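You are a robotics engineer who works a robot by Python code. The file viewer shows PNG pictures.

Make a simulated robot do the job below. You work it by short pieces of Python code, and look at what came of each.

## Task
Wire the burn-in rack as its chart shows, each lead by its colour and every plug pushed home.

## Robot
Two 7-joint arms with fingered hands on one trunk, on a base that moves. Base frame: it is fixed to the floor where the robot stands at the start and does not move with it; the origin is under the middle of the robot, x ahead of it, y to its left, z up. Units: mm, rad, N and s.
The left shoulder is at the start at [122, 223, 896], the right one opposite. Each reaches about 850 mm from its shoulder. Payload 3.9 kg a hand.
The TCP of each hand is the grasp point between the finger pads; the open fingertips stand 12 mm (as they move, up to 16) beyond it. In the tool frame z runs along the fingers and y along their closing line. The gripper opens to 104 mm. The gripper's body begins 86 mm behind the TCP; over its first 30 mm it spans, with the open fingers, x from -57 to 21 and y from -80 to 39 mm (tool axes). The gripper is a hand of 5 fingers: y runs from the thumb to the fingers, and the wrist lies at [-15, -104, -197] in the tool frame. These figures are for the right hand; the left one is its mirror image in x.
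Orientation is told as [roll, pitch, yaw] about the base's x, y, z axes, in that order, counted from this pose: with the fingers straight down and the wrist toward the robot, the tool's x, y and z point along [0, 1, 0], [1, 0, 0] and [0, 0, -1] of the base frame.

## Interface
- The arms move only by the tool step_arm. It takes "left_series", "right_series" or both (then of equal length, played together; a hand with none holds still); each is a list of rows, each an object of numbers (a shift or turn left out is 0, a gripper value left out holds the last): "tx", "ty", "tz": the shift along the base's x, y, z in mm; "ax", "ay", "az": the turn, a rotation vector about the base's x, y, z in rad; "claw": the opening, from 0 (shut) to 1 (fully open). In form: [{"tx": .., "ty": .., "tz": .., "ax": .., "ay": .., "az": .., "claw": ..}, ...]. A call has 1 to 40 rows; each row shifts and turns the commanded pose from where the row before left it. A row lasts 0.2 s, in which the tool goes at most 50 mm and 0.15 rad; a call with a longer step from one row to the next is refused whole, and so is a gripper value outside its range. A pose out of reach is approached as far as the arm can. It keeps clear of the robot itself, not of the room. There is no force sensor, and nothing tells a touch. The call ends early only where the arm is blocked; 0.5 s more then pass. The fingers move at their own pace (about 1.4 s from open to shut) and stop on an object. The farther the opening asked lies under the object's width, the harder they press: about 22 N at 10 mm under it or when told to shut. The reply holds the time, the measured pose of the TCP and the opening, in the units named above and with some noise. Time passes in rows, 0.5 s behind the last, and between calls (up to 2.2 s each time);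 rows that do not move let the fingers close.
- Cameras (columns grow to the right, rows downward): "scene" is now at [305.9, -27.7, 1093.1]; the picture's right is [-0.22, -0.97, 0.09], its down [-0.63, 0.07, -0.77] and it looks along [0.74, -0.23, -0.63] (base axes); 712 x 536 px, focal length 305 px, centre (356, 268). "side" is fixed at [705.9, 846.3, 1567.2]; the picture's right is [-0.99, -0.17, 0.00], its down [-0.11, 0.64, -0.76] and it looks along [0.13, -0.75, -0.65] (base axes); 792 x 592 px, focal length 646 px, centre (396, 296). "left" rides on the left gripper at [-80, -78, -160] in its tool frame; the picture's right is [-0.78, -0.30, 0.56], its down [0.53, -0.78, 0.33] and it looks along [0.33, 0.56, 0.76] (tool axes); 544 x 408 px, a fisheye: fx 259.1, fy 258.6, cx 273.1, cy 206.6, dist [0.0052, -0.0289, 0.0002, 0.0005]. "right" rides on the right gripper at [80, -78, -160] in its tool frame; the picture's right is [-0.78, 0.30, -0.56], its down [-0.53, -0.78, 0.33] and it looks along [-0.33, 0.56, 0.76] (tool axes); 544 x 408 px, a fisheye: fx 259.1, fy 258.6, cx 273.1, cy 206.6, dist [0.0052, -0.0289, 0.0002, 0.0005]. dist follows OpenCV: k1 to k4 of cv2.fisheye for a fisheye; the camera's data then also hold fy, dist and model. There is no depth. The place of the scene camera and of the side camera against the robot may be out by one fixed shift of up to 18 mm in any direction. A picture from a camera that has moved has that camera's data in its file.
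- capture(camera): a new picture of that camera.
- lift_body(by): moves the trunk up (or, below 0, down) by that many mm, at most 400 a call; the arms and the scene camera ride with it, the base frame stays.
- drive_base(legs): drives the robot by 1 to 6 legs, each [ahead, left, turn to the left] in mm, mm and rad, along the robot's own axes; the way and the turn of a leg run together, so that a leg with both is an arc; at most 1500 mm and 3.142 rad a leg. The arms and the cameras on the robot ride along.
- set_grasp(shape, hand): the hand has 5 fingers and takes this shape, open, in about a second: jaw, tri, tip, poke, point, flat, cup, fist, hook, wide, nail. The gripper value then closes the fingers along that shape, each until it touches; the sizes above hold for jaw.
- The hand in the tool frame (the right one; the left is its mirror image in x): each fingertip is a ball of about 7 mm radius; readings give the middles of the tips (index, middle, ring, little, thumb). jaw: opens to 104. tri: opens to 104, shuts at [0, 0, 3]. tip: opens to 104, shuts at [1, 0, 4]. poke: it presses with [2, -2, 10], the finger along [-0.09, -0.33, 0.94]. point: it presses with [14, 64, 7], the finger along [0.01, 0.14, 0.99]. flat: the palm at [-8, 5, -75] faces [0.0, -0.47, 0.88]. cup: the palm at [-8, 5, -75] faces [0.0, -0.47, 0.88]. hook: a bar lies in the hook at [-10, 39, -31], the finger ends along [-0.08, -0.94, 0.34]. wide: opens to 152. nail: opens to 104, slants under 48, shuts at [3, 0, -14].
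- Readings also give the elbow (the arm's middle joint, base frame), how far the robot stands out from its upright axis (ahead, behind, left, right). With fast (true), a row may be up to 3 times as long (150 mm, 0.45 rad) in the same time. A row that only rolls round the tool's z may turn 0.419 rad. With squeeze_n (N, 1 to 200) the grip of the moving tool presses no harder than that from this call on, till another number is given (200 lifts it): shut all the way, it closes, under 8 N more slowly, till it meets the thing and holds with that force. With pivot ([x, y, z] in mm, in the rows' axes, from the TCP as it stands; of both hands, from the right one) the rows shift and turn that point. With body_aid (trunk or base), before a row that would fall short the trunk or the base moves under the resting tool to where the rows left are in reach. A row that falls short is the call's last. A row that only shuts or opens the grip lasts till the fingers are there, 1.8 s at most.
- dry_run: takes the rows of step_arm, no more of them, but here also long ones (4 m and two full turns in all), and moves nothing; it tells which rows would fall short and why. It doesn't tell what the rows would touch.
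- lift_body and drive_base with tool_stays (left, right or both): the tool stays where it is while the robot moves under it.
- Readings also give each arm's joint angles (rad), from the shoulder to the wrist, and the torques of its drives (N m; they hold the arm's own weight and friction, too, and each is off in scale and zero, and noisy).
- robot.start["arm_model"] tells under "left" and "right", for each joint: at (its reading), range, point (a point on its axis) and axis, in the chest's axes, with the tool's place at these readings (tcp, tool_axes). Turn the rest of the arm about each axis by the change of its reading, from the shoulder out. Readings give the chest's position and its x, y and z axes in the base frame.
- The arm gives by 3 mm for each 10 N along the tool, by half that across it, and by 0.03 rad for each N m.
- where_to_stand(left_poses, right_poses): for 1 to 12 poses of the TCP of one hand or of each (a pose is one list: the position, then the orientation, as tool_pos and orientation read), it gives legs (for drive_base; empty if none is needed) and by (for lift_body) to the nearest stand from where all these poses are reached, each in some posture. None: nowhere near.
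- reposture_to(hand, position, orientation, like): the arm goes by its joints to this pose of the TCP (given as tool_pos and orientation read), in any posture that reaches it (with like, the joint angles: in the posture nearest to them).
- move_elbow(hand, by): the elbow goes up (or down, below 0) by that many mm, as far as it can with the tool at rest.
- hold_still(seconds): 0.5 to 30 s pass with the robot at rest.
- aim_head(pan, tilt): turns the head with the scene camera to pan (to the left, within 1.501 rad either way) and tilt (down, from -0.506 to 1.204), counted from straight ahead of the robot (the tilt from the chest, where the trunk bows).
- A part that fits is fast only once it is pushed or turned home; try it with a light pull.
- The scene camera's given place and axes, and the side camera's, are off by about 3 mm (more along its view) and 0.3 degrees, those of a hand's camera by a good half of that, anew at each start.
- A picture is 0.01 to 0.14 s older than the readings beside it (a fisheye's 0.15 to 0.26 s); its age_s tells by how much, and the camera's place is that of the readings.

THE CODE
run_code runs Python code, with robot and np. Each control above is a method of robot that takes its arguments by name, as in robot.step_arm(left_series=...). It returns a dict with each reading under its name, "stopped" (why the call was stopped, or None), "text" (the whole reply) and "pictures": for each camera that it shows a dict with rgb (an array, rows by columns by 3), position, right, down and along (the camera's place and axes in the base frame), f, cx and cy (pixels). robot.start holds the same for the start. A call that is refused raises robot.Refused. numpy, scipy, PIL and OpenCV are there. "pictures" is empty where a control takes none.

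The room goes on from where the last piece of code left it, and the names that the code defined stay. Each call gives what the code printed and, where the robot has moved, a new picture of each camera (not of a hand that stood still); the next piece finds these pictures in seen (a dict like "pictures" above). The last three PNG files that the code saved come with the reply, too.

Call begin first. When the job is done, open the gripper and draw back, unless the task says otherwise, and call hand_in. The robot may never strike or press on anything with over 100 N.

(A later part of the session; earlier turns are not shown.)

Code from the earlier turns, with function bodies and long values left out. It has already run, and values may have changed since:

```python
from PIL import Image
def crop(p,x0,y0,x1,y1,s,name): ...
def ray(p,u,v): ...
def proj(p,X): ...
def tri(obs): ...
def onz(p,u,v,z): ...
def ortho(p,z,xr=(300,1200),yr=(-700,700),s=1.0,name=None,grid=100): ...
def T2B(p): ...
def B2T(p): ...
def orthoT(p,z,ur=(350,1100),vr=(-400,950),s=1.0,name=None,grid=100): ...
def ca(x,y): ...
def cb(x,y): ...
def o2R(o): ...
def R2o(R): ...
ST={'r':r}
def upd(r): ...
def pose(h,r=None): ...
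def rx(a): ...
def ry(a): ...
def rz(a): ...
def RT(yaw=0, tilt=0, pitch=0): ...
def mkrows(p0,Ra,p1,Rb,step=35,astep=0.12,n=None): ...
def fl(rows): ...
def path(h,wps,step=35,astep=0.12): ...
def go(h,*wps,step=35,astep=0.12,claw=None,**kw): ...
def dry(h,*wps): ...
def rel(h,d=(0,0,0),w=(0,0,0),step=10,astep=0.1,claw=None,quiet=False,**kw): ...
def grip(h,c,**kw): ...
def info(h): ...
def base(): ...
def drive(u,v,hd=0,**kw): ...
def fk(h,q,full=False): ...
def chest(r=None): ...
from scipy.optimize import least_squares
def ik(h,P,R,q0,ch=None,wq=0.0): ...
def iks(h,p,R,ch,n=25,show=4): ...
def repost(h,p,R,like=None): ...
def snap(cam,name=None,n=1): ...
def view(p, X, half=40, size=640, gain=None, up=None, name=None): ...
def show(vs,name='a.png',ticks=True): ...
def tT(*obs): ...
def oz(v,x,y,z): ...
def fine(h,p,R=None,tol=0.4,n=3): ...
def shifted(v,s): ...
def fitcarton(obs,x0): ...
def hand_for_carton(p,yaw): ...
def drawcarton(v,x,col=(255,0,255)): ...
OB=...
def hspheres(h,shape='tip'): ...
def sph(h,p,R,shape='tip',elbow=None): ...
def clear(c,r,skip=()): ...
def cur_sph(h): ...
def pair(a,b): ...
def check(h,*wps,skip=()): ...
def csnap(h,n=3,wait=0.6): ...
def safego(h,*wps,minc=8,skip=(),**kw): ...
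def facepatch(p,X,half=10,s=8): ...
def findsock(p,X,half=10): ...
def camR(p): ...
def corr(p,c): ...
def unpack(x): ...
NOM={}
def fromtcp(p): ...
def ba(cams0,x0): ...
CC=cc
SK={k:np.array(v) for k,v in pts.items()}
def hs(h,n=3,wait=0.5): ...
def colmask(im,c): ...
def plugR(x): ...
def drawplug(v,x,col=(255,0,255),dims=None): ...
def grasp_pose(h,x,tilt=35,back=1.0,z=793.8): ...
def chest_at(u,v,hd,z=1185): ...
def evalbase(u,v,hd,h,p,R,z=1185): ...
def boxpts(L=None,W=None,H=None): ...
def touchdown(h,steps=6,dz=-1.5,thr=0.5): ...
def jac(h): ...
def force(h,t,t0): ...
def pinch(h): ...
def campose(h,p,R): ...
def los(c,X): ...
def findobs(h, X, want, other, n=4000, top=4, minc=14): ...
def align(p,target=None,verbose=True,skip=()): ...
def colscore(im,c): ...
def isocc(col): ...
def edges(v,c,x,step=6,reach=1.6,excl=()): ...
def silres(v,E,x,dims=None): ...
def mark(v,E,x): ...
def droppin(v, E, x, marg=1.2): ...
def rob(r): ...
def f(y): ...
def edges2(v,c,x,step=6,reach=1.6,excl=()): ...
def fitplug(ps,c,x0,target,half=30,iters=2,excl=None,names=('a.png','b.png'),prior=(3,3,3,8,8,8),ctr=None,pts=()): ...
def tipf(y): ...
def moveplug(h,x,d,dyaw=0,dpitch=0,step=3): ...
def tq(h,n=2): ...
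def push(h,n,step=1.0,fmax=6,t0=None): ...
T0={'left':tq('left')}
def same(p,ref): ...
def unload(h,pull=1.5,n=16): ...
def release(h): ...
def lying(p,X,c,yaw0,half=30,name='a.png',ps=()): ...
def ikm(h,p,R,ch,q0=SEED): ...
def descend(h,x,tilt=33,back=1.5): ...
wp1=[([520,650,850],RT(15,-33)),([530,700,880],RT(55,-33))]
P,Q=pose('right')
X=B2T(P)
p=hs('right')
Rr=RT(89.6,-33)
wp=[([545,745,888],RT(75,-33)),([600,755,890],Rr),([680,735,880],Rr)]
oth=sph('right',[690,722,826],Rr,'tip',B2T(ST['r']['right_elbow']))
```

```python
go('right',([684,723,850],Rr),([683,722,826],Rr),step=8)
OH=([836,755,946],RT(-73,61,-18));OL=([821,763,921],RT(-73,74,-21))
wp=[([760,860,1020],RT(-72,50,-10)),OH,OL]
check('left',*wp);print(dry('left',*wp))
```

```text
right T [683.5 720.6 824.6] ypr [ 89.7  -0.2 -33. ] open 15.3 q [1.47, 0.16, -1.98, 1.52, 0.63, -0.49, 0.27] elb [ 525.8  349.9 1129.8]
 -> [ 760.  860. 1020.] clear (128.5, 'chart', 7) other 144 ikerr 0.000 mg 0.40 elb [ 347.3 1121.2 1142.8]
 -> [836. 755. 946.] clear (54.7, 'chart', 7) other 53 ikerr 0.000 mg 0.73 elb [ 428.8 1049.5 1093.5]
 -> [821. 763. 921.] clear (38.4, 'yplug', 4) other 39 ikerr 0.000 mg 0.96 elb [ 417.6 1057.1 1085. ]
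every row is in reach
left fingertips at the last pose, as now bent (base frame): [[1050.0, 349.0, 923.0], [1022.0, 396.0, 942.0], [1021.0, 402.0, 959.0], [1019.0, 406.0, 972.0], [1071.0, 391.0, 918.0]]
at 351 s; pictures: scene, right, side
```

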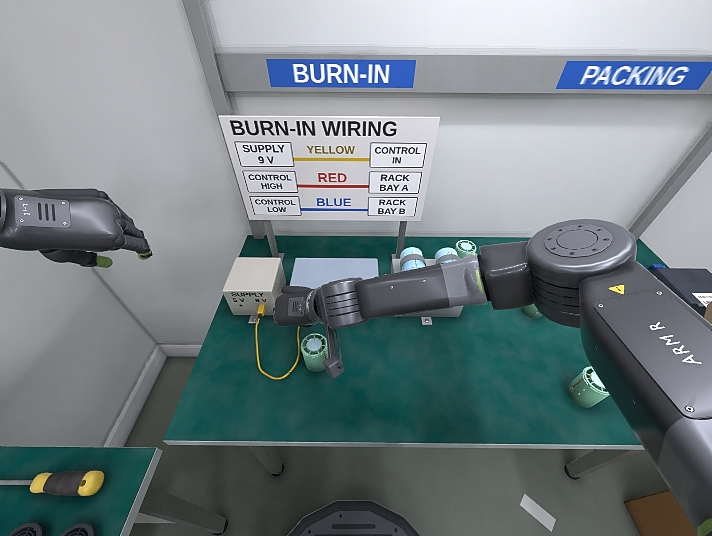

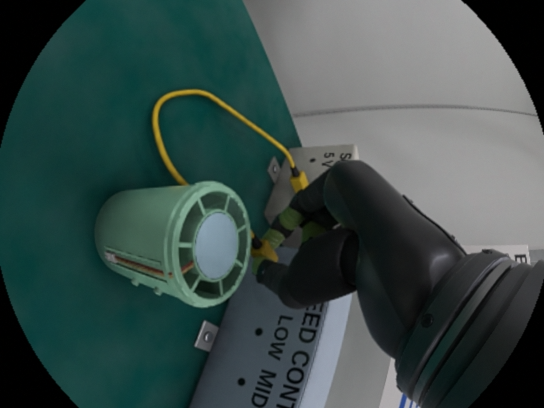

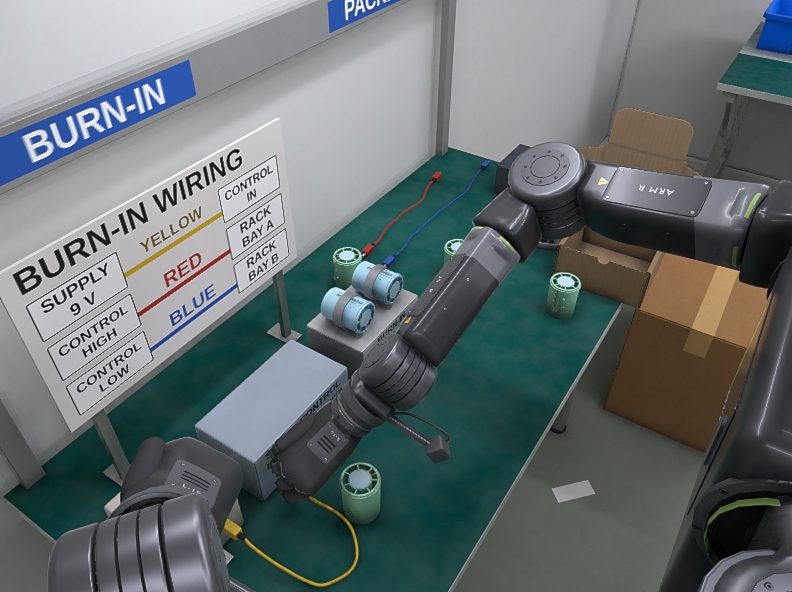

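```python
go('left',wp[0],OH,step=22);pH=hs('left',4)
go('left',OL,step=10,astep=0.06);pL=hs('left',4);pO=hs('right',4)
aL,aH,aO=align(pL,'IN',skip=['9V']),align(pH,'IN',skip=['9V']),align(pO,'IN',skip=['9V'])
x=fitplug([aL,aO,aH],'y',[687,722,819,0,-3,0],'IN',prior=(3,3,3,10,10,20),iters=3)
```

```text
left T [837.7 755.8 945.3] ypr [-88.6  -8.8  61.8] open 34.6 q [1.34, 0.8, -1.64, 1.51, 1.15, -0.02, -0.88] elb [ 436.  1047.9 1117.3]
left T [819.8 761.6 921.4] ypr [-93.4  -5.6  74.8] open 34.6 q [1.08, 0.83, -1.43, 1.52, 0.97, 0.12, -1.08] elb [ 406.9 1054.4 1065.7]
align [('IN', [1.2, 0.2]), ('LOW', [1.7, 0.3])] shift [-0.4 -0.3  0.2] res 0.2
align [('IN', [0.6, 0.8])] shift [-0.3 -0.  -0.1] res 0.0
align [('5V', [2.5, -0.6]), ('LOW', [0.9, -1.3]), ('MID', [0.3, -1.4])] shift [ 1.4 -0.4  0.2] res 0.6
plug [687.6 723.3 818.2  -7.3   3.5  -1.6] n [32, 27, 45] med res 0.43
tip - socket [-10.09, -1.76, -2.24] sd [0.16, 0.52, 0.34] ang sd [1.4 1.  2.5]
at 358 s; pictures: scene, left, side, a.png, b.png
```

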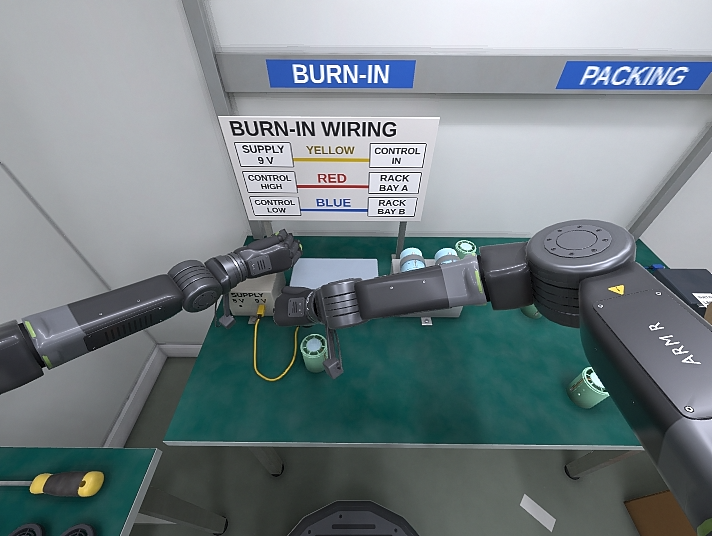

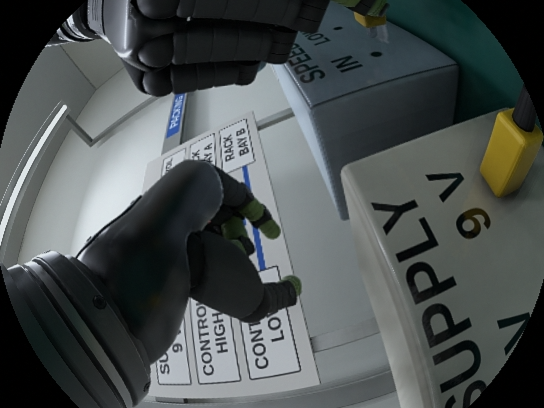

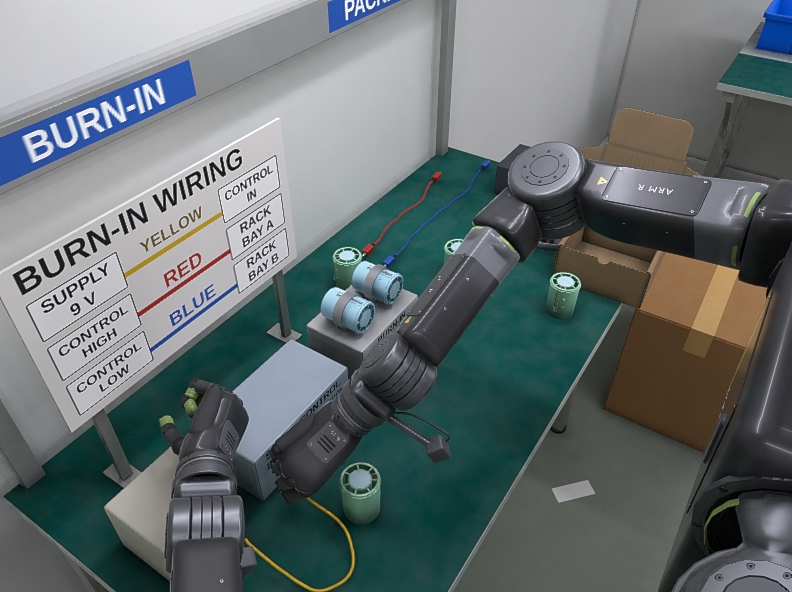

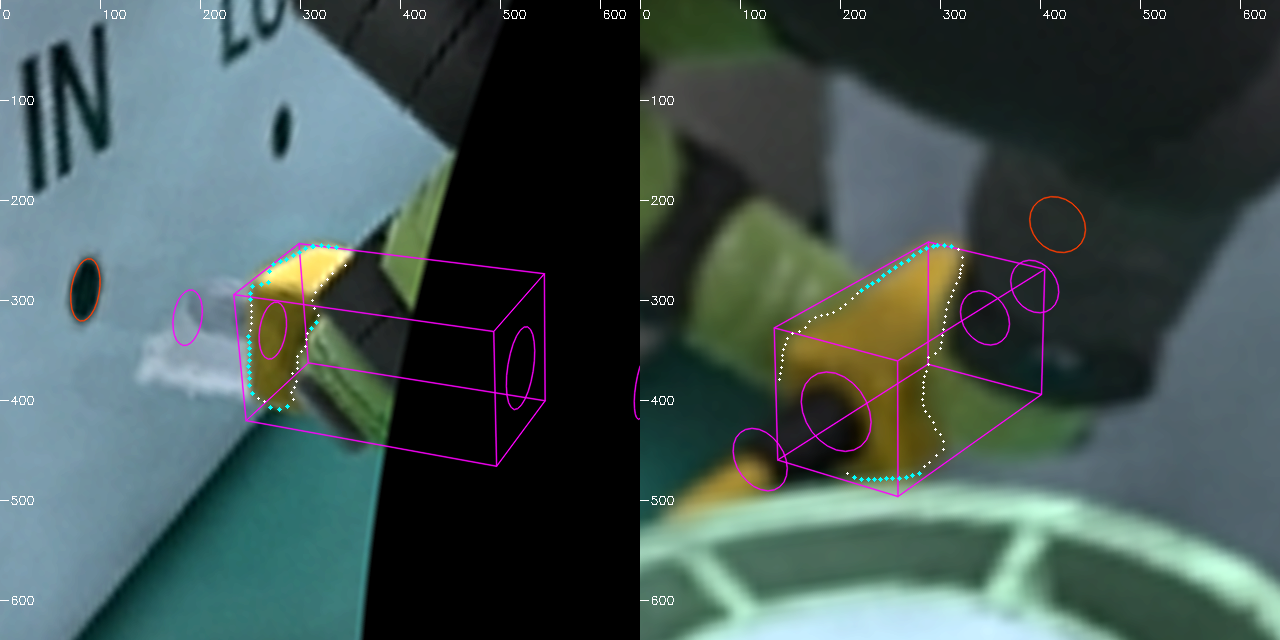

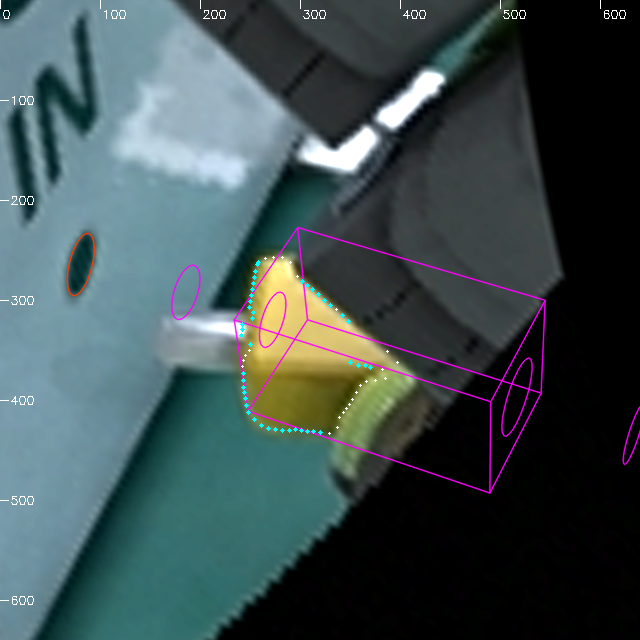

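```python
ims=[]
for i in range(10):
    r=upd(robot.hold_still(seconds=0.7));print(r['clock'],r['right_opening'],r['right_fingertips'][0],r['right_fingertips'][4])
    if i%3==0:
        p=corr(snap('right'),CC['right']);ims.append(view(p,[687,722,819],22,size=320))
show(ims,'a.png',ticks=False)
```

```text
358.9 15.2 [0.8, 11.0, 2.3] [-0.6, -10.6, 0.7]
359.6 14.6 [0.8, 11.0, 2.3] [-1.9, -9.9, 1.4]
360.3 15.1 [0.8, 11.0, 2.3] [0.3, -9.8, 1.2]
361.0 15.1 [0.8, 11.0, 2.3] [0.3, -9.8, 1.2]
361.7 15.1 [0.8, 11.0, 2.3] [0.3, -9.8, 1.2]
362.4 15.1 [0.8, 11.0, 2.3] [0.3, -9.8, 1.2]
363.1 15.1 [0.8, 11.0, 2.3] [0.3, -9.8, 1.2]
363.8 15.1 [0.8, 11.0, 2.3] [0.3, -9.8, 1.2]
364.5 15.1 [0.8, 11.0, 2.3] [0.3, -9.8, 1.2]
365.2 15.1 [0.8, 11.0, 2.3] [0.3, -9.8, 1.2]
at 365 s; pictures: scene, side, a.png
```

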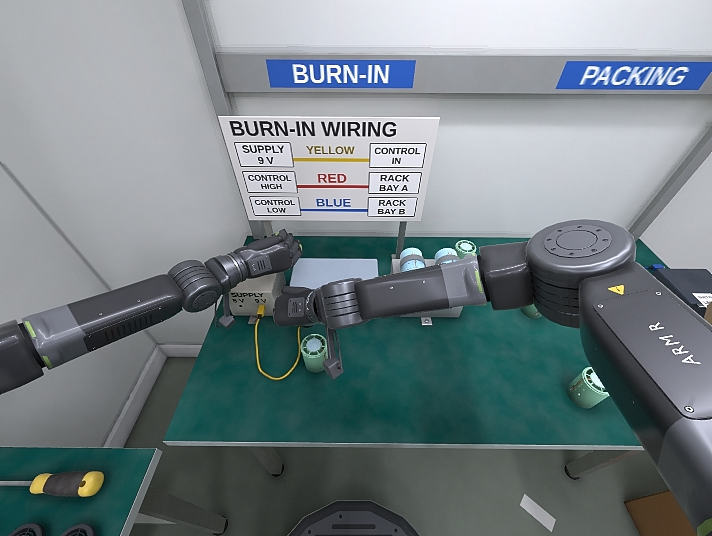

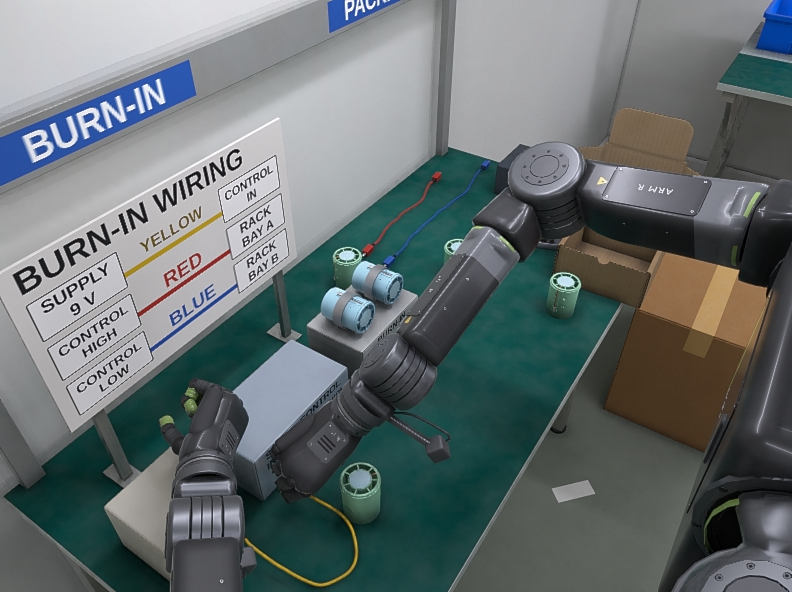

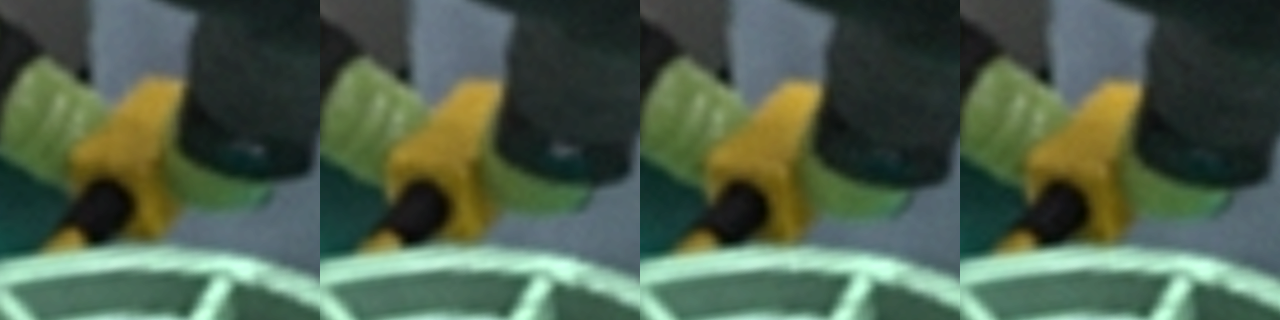

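```python
def pose_for_cam(h,c,R): return np.array(c,float)-B2T(R@NOM[h][0]),R
for a,c in [((-86,68,-20),(652,852,893)),((-88,70,-18),(650,858,888)),((-92,66,-15),(648,856,895))]:
    pp,R=pose_for_cam('left',c,RT(*a));s_=sph('left',pp,R);cp=campose('left',pp,R)
    print(a,pp,proj(cp,T2B([[719,722,819],[675,722,819]])).round(0).tolist(),clear(*s_),round(pair(s_,sph('right',[706,722,826],Rr)),1),round(pair(s_,cur_sph('right')),1))
OL=pose_for_cam('left',(650,858,890),RT(-88,69,-18))
go('left',OL,step=8,astep=0.05)
def track(n=14,dt=0.8,h='right',o='left',X=(692,722,819)):
    ims=[]
    for i in range(n):
        r=upd(robot.hold_still(seconds=dt));p=corr(snap(o),CC[o]);ims.append(view(p,X,24,size=240)['rgb'])
        print(r['clock'],r[h+'_opening'],r[h+'_fingertips'][0],r[h+'_fingertips'][4])
    rows=[np.hstack(ims[i:i+6]) for i in range(0,n-5,6)];Image.fromarray(np.vstack(rows)).save('a.png')
track(18)
```

```text
(-86, 68, -20) [806.  734.1 920.9] [[400.0, 104.0], [393.0, 33.0]] (44.1, 'ctrl', 8) 19.9 37.2
(-88, 70, -18) [802.7 739.4 919.5] [[389.0, 101.0], [378.0, 33.0]] (42.9, 'supply', 6) 15.8 33.0
(-92, 66, -15) [799.9 733.6 913.5] [[391.0, 117.0], [385.0, 49.0]] (37.0, 'ctrl', 8) 12.9 30.4
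left T [803.1 737.5 920. ] ypr [-104.9   -6.3   70. ] open 34.6 q [1.46, 0.79, -1.97, 1.46, 0.79, 0.38, -0.63] elb [ 441.4 1044.8 1137. ]
367.4 15.1 [0.8, 11.0, 2.3] [0.1, -9.9, 2.3]
368.2 15.1 [0.8, 11.0, 2.3] [0.4, -10.4, 1.8]
369.0 15.1 [0.8, 11.0, 2.3] [0.4, -10.4, 1.8]
369.8 15.1 [0.8, 11.0, 2.3] [0.4, -10.4, 1.8]
370.6 15.2 [0.8, 11.0, 2.3] [1.5, -8.9, 0.9]
371.4 15.2 [1.7, 11.9, 1.7] [1.5, -8.9, 0.9]
372.2 15.2 [1.7, 11.9, 1.7] [1.5, -8.9, 0.9]
373.0 15.2 [1.7, 11.9, 1.7] [1.5, -8.9, 0.9]
373.8 15.2 [1.7, 11.9, 1.7] [1.5, -8.9, 0.9]
374.6 15.2 [1.7, 11.9, 1.7] [1.5, -8.9, 0.9]
375.4 15.7 [0.8, 10.4, 2.0] [0.0, -9.9, 1.6]
376.2 15.7 [0.8, 10.4, 2.0] [-1.5, -9.7, 0.7]
377.0 15.7 [0.8, 10.4, 2.0] [-0.4, -10.2, 1.0]
377.8 15.7 [0.8, 10.4, 2.0] [-0.4, -10.2, 1.0]
378.6 15.7 [0.8, 10.4, 2.0] [0.9, -10.1, 1.3]
379.4 15.7 [0.8, 10.4, 2.0] [0.9, -10.1, 1.3]
380.2 15.7 [0.8, 10.4, 2.0] [0.9, -10.1, 1.3]
381.0 15.7 [0.8, 10.4, 2.0] [0.9, -10.1, 1.3]
at 381 s; pictures: scene, left, side, a.png
```

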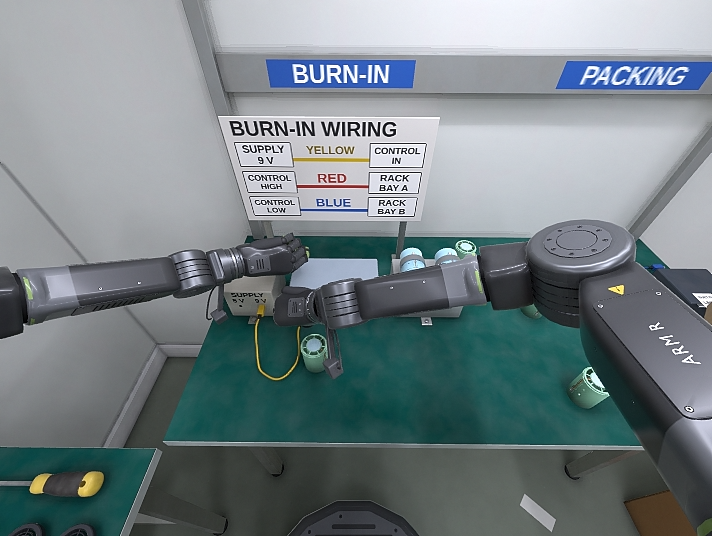

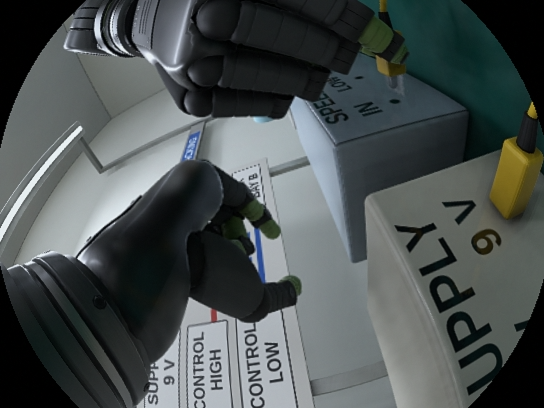

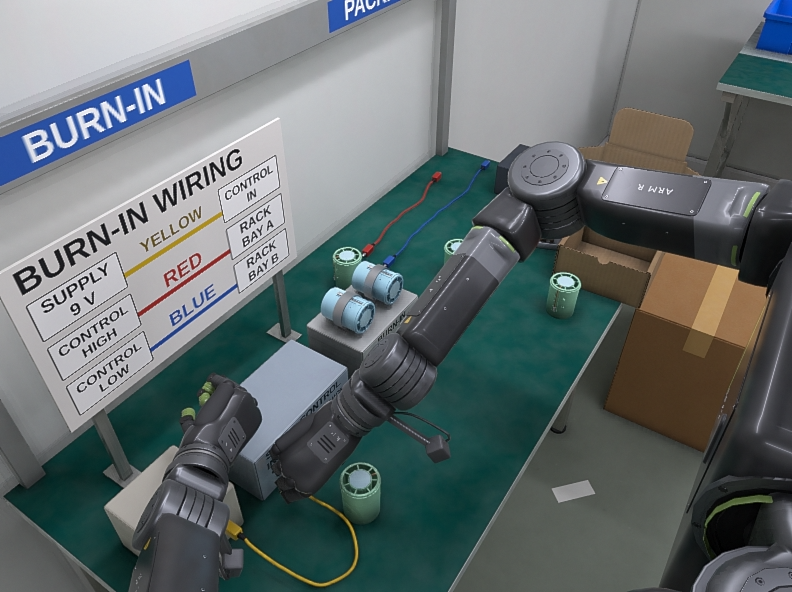

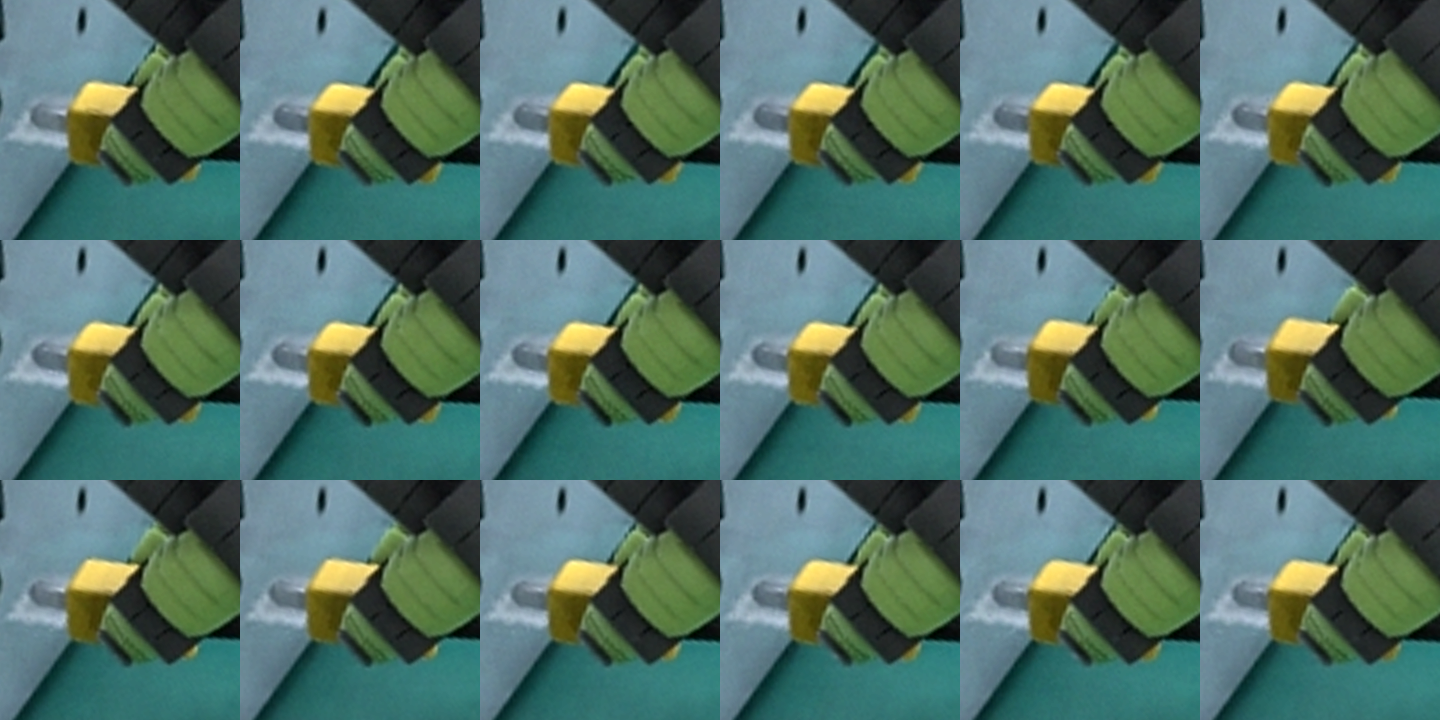

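```python
import io,contextlib
def quick(h,o,c,x,target,skip,n=1,prior=(3,3,3,8,8,15),verbose=False,refs=None):
    pl=corr(snap(o,n=n),CC[o]);po=corr(snap(h,n=n),CC[h])
    with contextlib.redirect_stdout(io.StringIO()) as b:
        x=fitplug([align(pl,target,skip=skip),align(po,target,skip=skip)],c,x,target,prior=prior)
    if verbose: print(b.getvalue())
    return x
x=np.array([687.5,724,818,0,2,0.])
x=quick('right','left','y',x,'IN',['9V'],verbose=True)
r=upd(robot.step_arm(right_series=[{'claw':0.0}],squeeze_n=14))
for i in range(14):
    r=upd(robot.hold_still(seconds=0.5));x=quick('right','left','y',x,'IN',['9V'])
    print(r['clock'],r['right_fingertips'][0],r['right_fingertips'][4],x[3:],tipf(x)-SK['IN'])
```

```text
align [('IN', [0.1, -0.8]), ('LOW', [-0.4, -0.7])] shift [ 0.2 -0.7  0.5] res 1.0
align [('5V', [2.5, -0.5]), ('LOW', [0.9, -1.2]), ('MID', [0.3, -1.3])] shift [ 1.4 -0.4  0.2] res 0.6
plug [688.2 722.8 818.9  -4.6   0.6  -2.8] n [48, 28] med res 0.14
tip - socket [-9.35, -1.18, -0.46] sd [0.13, 0.43, 0.27] ang sd [1.1 0.8 2.1]

382.2 [1.2, 12.0, 2.5] [0.7, -10.4, 2.4] [-4.3  3.7 -0.1] [-9.9 -1.2 -2. ]
382.7 [2.4, 12.1, 3.2] [1.8, -9.9, 2.5] [-6.4  3.6 -2.5] [-9.8 -1.3 -2.5]
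383.2 [2.4, 12.1, 3.2] [1.1, -10.8, 2.0] [-5.2  1.6 -4.6] [-9.5 -0.6 -1.6]
383.8 [2.4, 12.1, 3.2] [1.1, -10.8, 2.0] [-5.4  1.2 -5.7] [-9.5 -0.8 -1.5]
384.3 [2.4, 12.1, 3.2] [1.1, -10.8, 2.0] [-5.6  1.9 -4.1] [-9.4 -0.9 -1.8]
384.8 [2.4, 12.1, 3.2] [1.1, -10.8, 2.0] [-5.5  1.9 -4.1] [-9.5 -0.9 -1.8]
385.3 [2.4, 12.1, 3.2] [1.1, -10.8, 2.0] [-5.4  2.  -4.3] [-9.5 -0.8 -1.8]
385.8 [2.4, 12.1, 3.2] [1.1, -10.8, 2.0] [-5.4  2.  -4.6] [-9.5 -0.8 -1.8]
386.3 [2.4, 12.1, 3.2] [1.1, -10.8, 2.0] [-5.3  2.  -4.1] [-9.5 -0.8 -1.8]
386.8 [2.4, 12.1, 3.2] [1.1, -10.8, 2.0] [-5.   1.7 -5.2] [-9.4 -0.7 -1.6]
387.3 [2.4, 12.1, 3.2] [1.1, -10.8, 2.0] [-5.3  2.1 -3.9] [-9.4 -0.9 -1.8]
387.8 [2.4, 12.1, 3.2] [1.1, -10.8, 2.0] [-5.7  2.  -3.6] [-9.5 -1.  -1.8]
388.3 [2.4, 12.1, 3.2] [1.1, -10.8, 2.0] [-5.6  2.  -4.3] [-9.5 -0.9 -1.8]
388.9 [2.4, 12.1, 3.2] [1.1, -10.8, 2.0] [-4.8  1.9 -4.1] [-9.4 -0.6 -1.7]
at 389 s; pictures: scene, side, a.png
```

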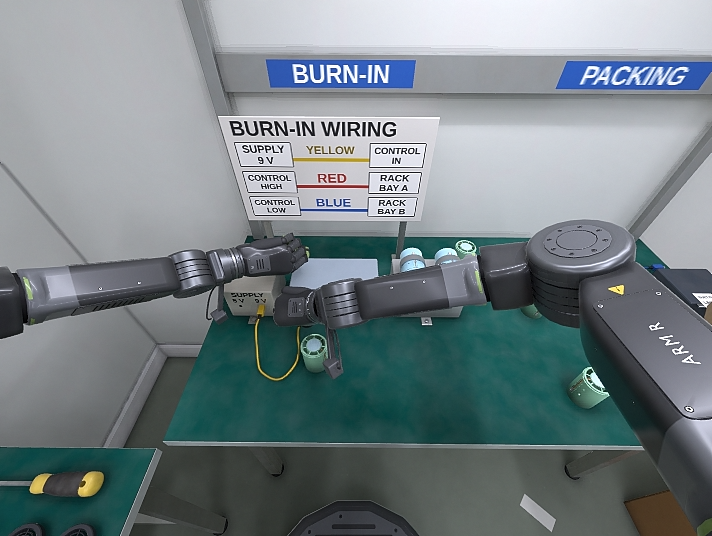

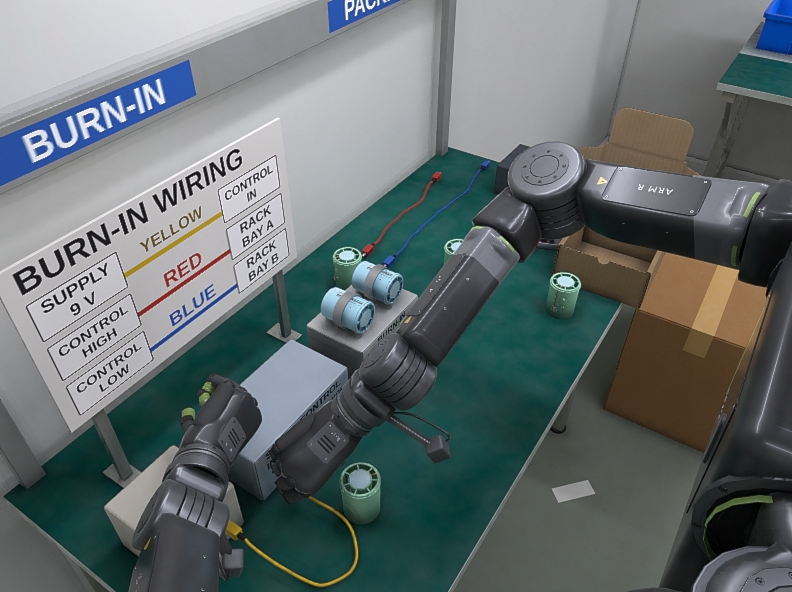

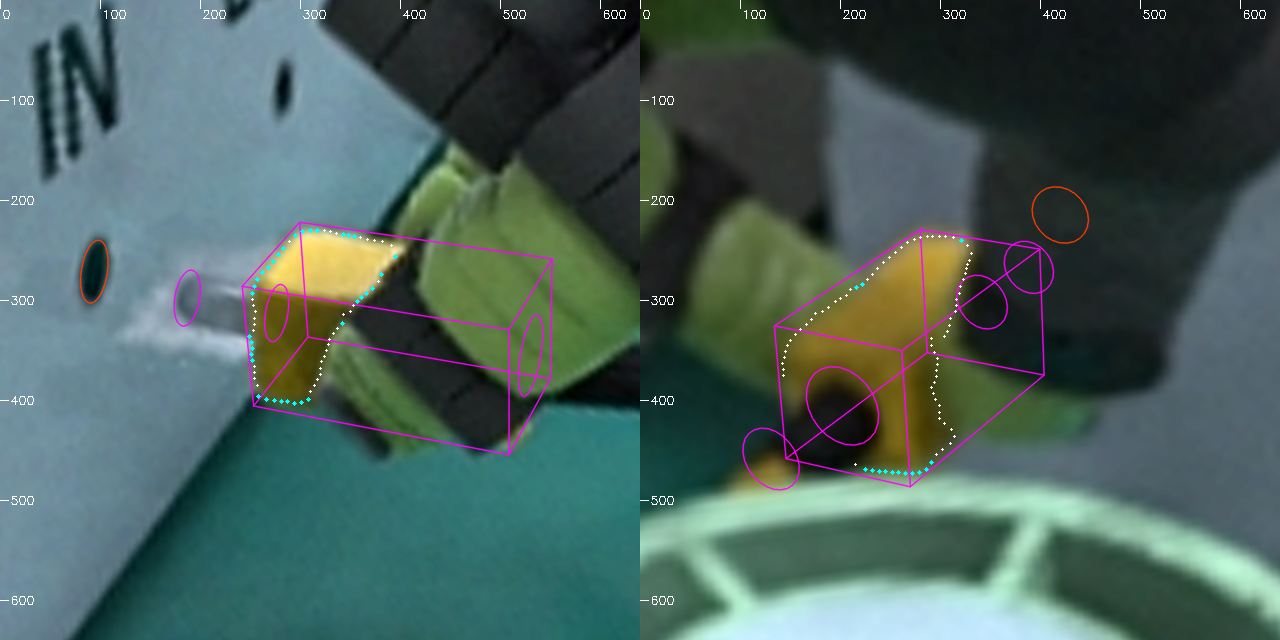

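```python
x=moveplug('right',x,[6,0.8,1.8],4.5,-2)
upd(robot.hold_still(seconds=0.6));x=quick('right','left','y',x,'IN',['9V'],n=3,verbose=True)
print(ST['r']['right_fingertips'])
```

```text
right T [689.  719.9 826.2] ypr [ 94.3   0.2 -35.1] open 14.6 q [1.49, 0.16, -2.02, 1.5, 0.64, -0.41, 0.2] elb [ 528.8  349.7 1137.6]
align [('IN', [0.1, -0.8]), ('LOW', [-0.4, -0.8])] shift [ 0.2 -0.6  0.5] res 0.6
align [('5V', [2.1, -0.9]), ('LOW', [0.9, -1.5]), ('MID', [0.6, -1.7])] shift [ 1.  -0.5  0.7] res 0.6
plug [694.4 722.6 819.1  -0.1  -0.4   1. ] n [40, 11] med res 0.08
tip - socket [-3.06, 0.29, 0.08] sd [0.16, 0.63, 0.34] ang sd [1.4 1.  2.6]

[[2.4, 12.1, 3.2], [-8.4, -2.0, -59.8], [-24.8, -4.6, -65.8], [-37.1, -5.2, -70.4], [1.1, -10.8, 2.0]]
at 391 s; pictures: scene, right, side, a.png
```

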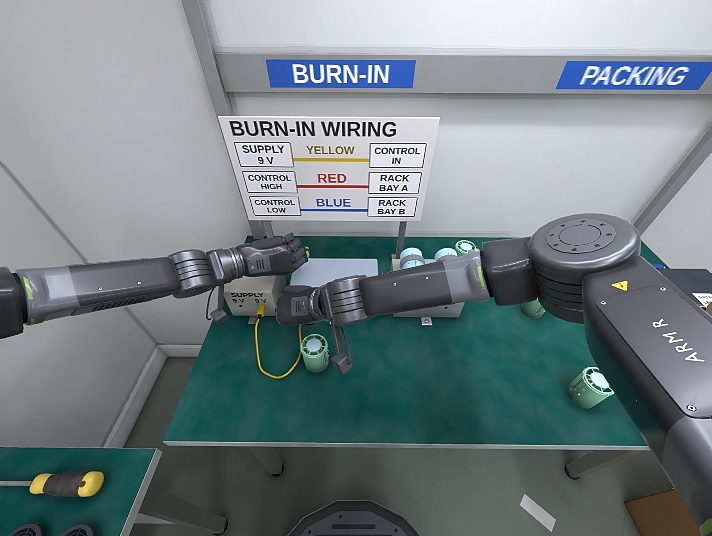

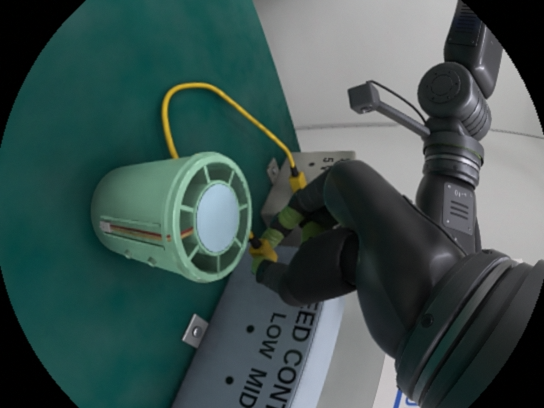

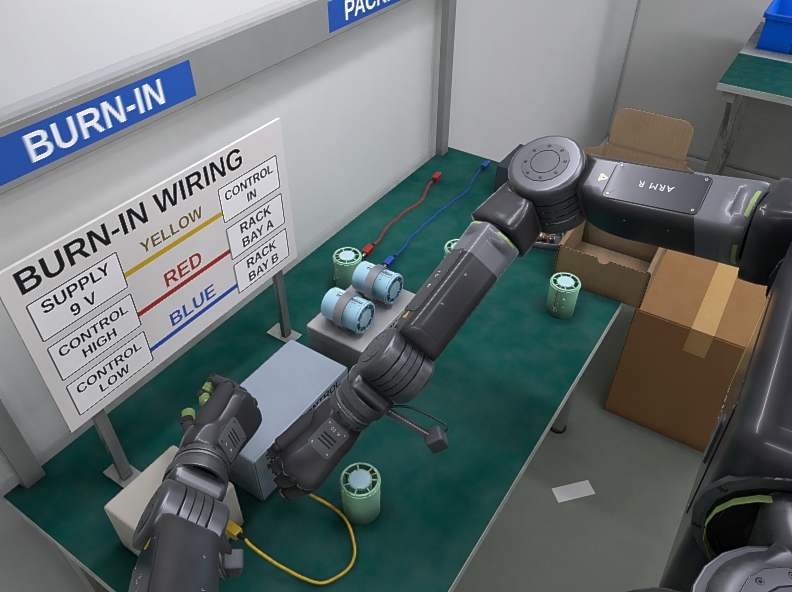

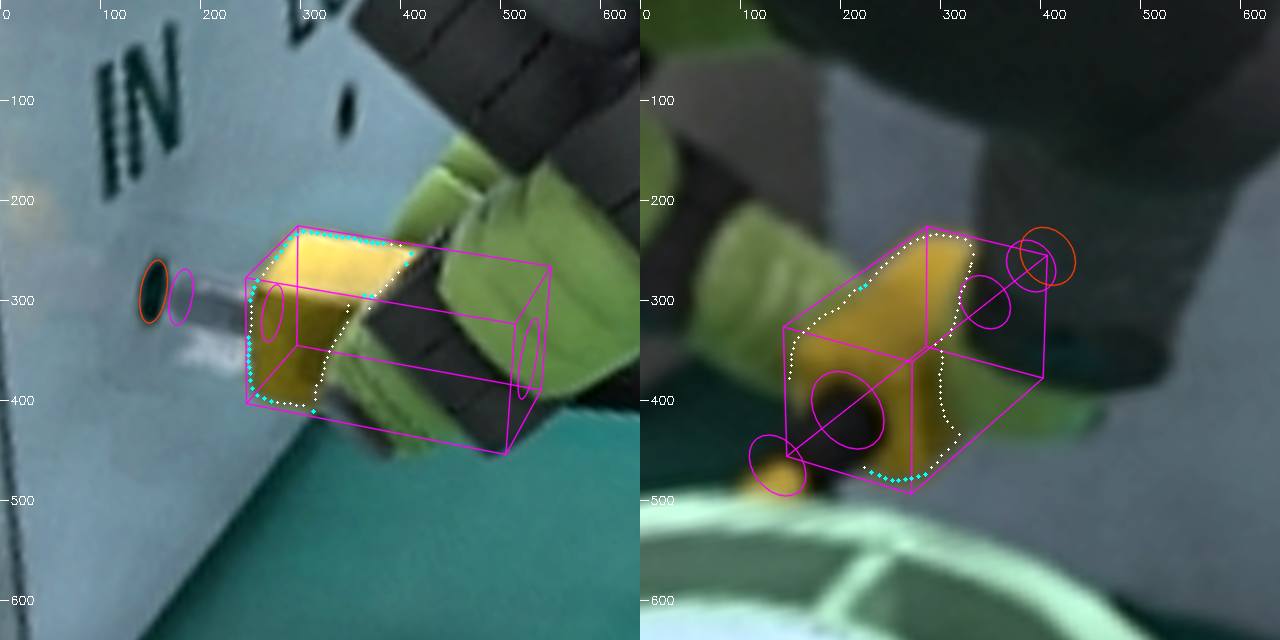

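```python
T0['right']=tq('right')
u0=B2T(pose('right')[0])[0]
push('right',9,1.0,6)
x[0]+=B2T(pose('right')[0])[0]-u0-0.7
x=quick('right','left','y',x,'IN',['9V'],n=3,verbose=True)
```

```text
[692.  721.5 825. ] F [-0.5 -1.1  1. ] [2.4, 12.1, 3.2] [1.1, -10.8, 2.0] 14.6
[692.8 719.6 825.8] F [-0.5 -1.1  0.9] [2.4, 12.1, 3.2] [1.1, -10.8, 2.0] 14.6
[692.  721.5 827.1] F [-0.5 -0.5  0.2] [2.4, 12.1, 3.2] [1.1, -10.8, 2.0] 14.4
[692.  721.6 827.3] F [ 0.1  0.2 -0.1] [2.8, 11.3, 3.1] [0.6, -8.7, 0.9] 13.7
[693.4 719.1 827. ] F [-0.8 -0.6  0.6] [2.8, 11.3, 3.1] [0.6, -8.7, 0.9] 13.7
[694.7 720.1 827.4] F [-0.5 -0.   0.2] [1.7, 10.3, 2.8] [0.6, -8.7, 0.9] 13.7
[695.2 720.  827.2] F [-1.7 -0.8  1.3] [1.7, 10.3, 2.8] [0.6, -8.7, 0.9] 13.7
[695.7 720.3 827.4] F [-2.1 -0.6  1.4] [2.0, 11.1, 2.7] [1.3, -9.1, 0.5] 13.7
[696.2 720.4 827.3] F [-2.  -0.3  1.2] [2.0, 11.1, 2.7] [2.2, -8.3, 0.4] 13.6
no sockets
align [('5V', [0.2, -1.2]), ('LOW', [-0.4, -1.5]), ('MID', [-0.7, -1.7])] shift [0.6 0.5 1. ] res 0.6
plug [699.4 721.9 819.4   8.    1.6  -3.9] n [19, 13] med res 0.12
tip - socket [1.71, 2.67, -0.31] sd [0.25, 1.48, 0.79] ang sd [3.  1.7 3.3]
at 400 s; pictures: scene, right, side, a.png
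```

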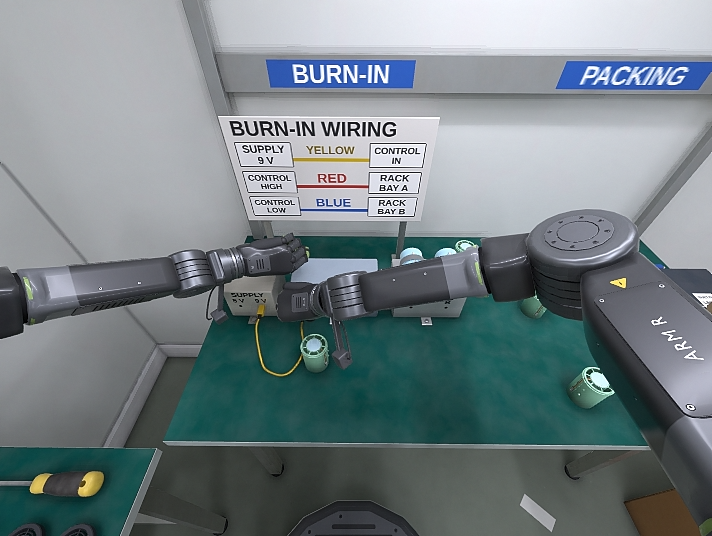

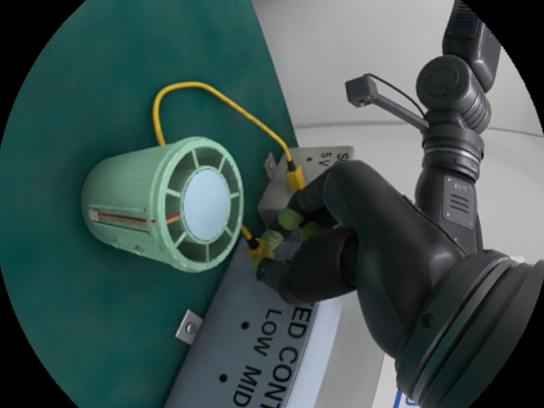

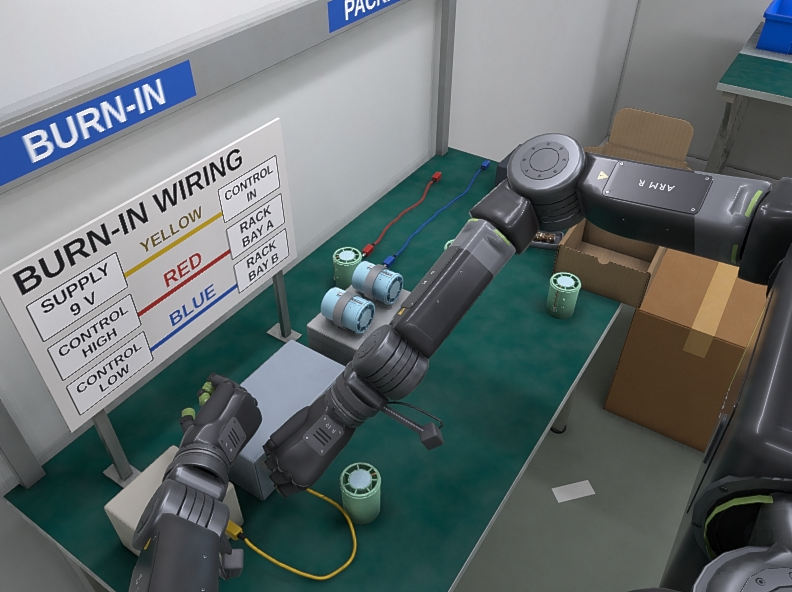

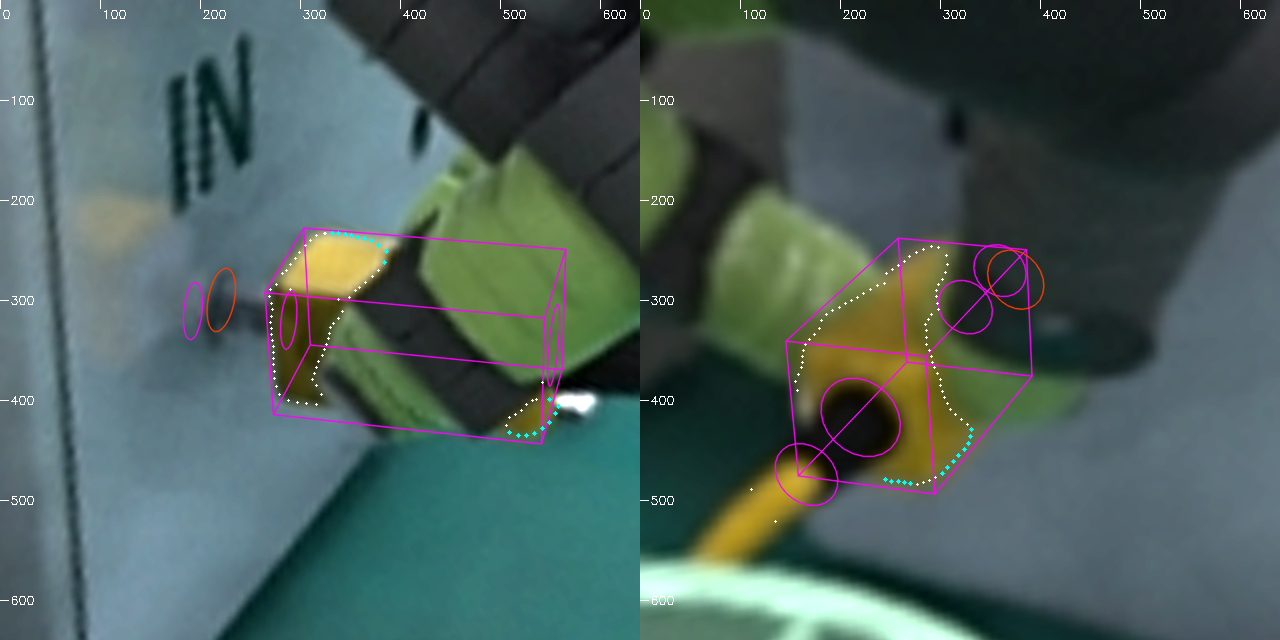

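```python
pl=corr(snap('left',n=8),CC['left'])
v=view(pl,SK['IN']-[6,0,0],16,gain=1.0);im=v['rgb'].astype(float);lo,hi=np.percentile(im,[1,88]);v['rgb']=np.clip((im-lo)/(hi-lo)*255,0,255).astype(np.uint8)
v0=view(aL,SK['IN']-[6,0,0],16)
show([v,view(pl,SK['IN']-[10,0,-20],60)],'a.png');print(ST['r']['right_fingertips'],proj(v,T2B(SK['IN'])))
```

```text
[[2.0, 11.1, 2.7], [-8.4, -2.0, -59.8], [-24.8, -4.6, -65.8], [-37.1, -5.2, -70.4], [2.2, -8.3, 0.4]] [212.5 298.3]
at 404 s; pictures: a.png
```

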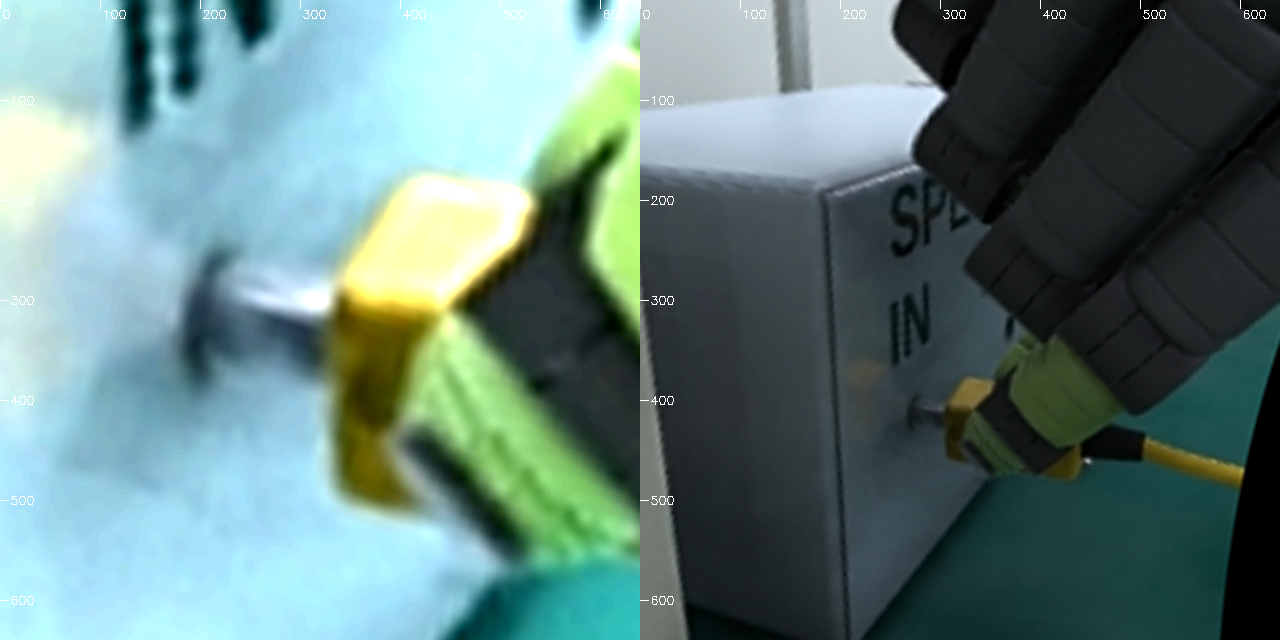

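```python
def fitin(ps,c,x0,target,half=30,iters=3,excl=None):
    x=np.array(x0,float);X0=x.copy();ctr=SK[target]-[14,0,0];vs=[view(p,ctr,half,gain=1.0) for p in ps]
    def hole(y):
        a=plugR(y)[:,0];t=(SK[target][0]-y[0])/a[0];return (y[:3]+a*t-SK[target])[1:]
    for it in range(iters):
        EE=[edges2(v,c,x,excl=(excl or {}).get(i,())) for i,v in enumerate(vs)]
        Es=[droppin(v,e[0],x) for v,e in zip(vs,EE)];Os=[droppin(v,e[1],x) for v,e in zip(vs,EE)]
        def f(y):
            o=[rob(silres(v,E,y)/0.25)*0.5 for v,E in zip(vs,Es) if len(E)]+[rob(np.maximum(silres(v,E,y),0)/0.25)*0.5 for v,E in zip(vs,Os) if len(E)]
            return np.r_[np.concatenate(o),(y-X0)/np.array([3,3,3,8,8,15]),hole(y)/0.2]
        x=least_squares(f,x).x
    print('plug',x,'depth %.2f'%(tipf(x)-SK[target])[0],'centre off',(x[:3]-SK[target])[1:],'n',[len(E) for E in Es])
    ws=[mark(v,E,x) for v,E in zip(vs,Es)];show(ws[:2],'a.png');return x
def alignq(p,target,skip=()):
    with contextlib.redirect_stdout(io.StringIO()): return align(p,target,skip=skip)
def look(h,o,c,x,target,skip,n=3):
    return fitin([alignq(corr(snap(o,n=n),CC[o]),target,skip),alignq(corr(snap(h,n=n),CC[h]),target,skip)],c,x,target)
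x=look('right','left','y',x,'IN',['9V','IN'])
```

```text
plug [698.5 720.9 818.6   3.8  -1.1   4.8] depth 0.96 centre off [-1.3 -0.5] n [23, 5]
at 404 s; pictures: a.png
```

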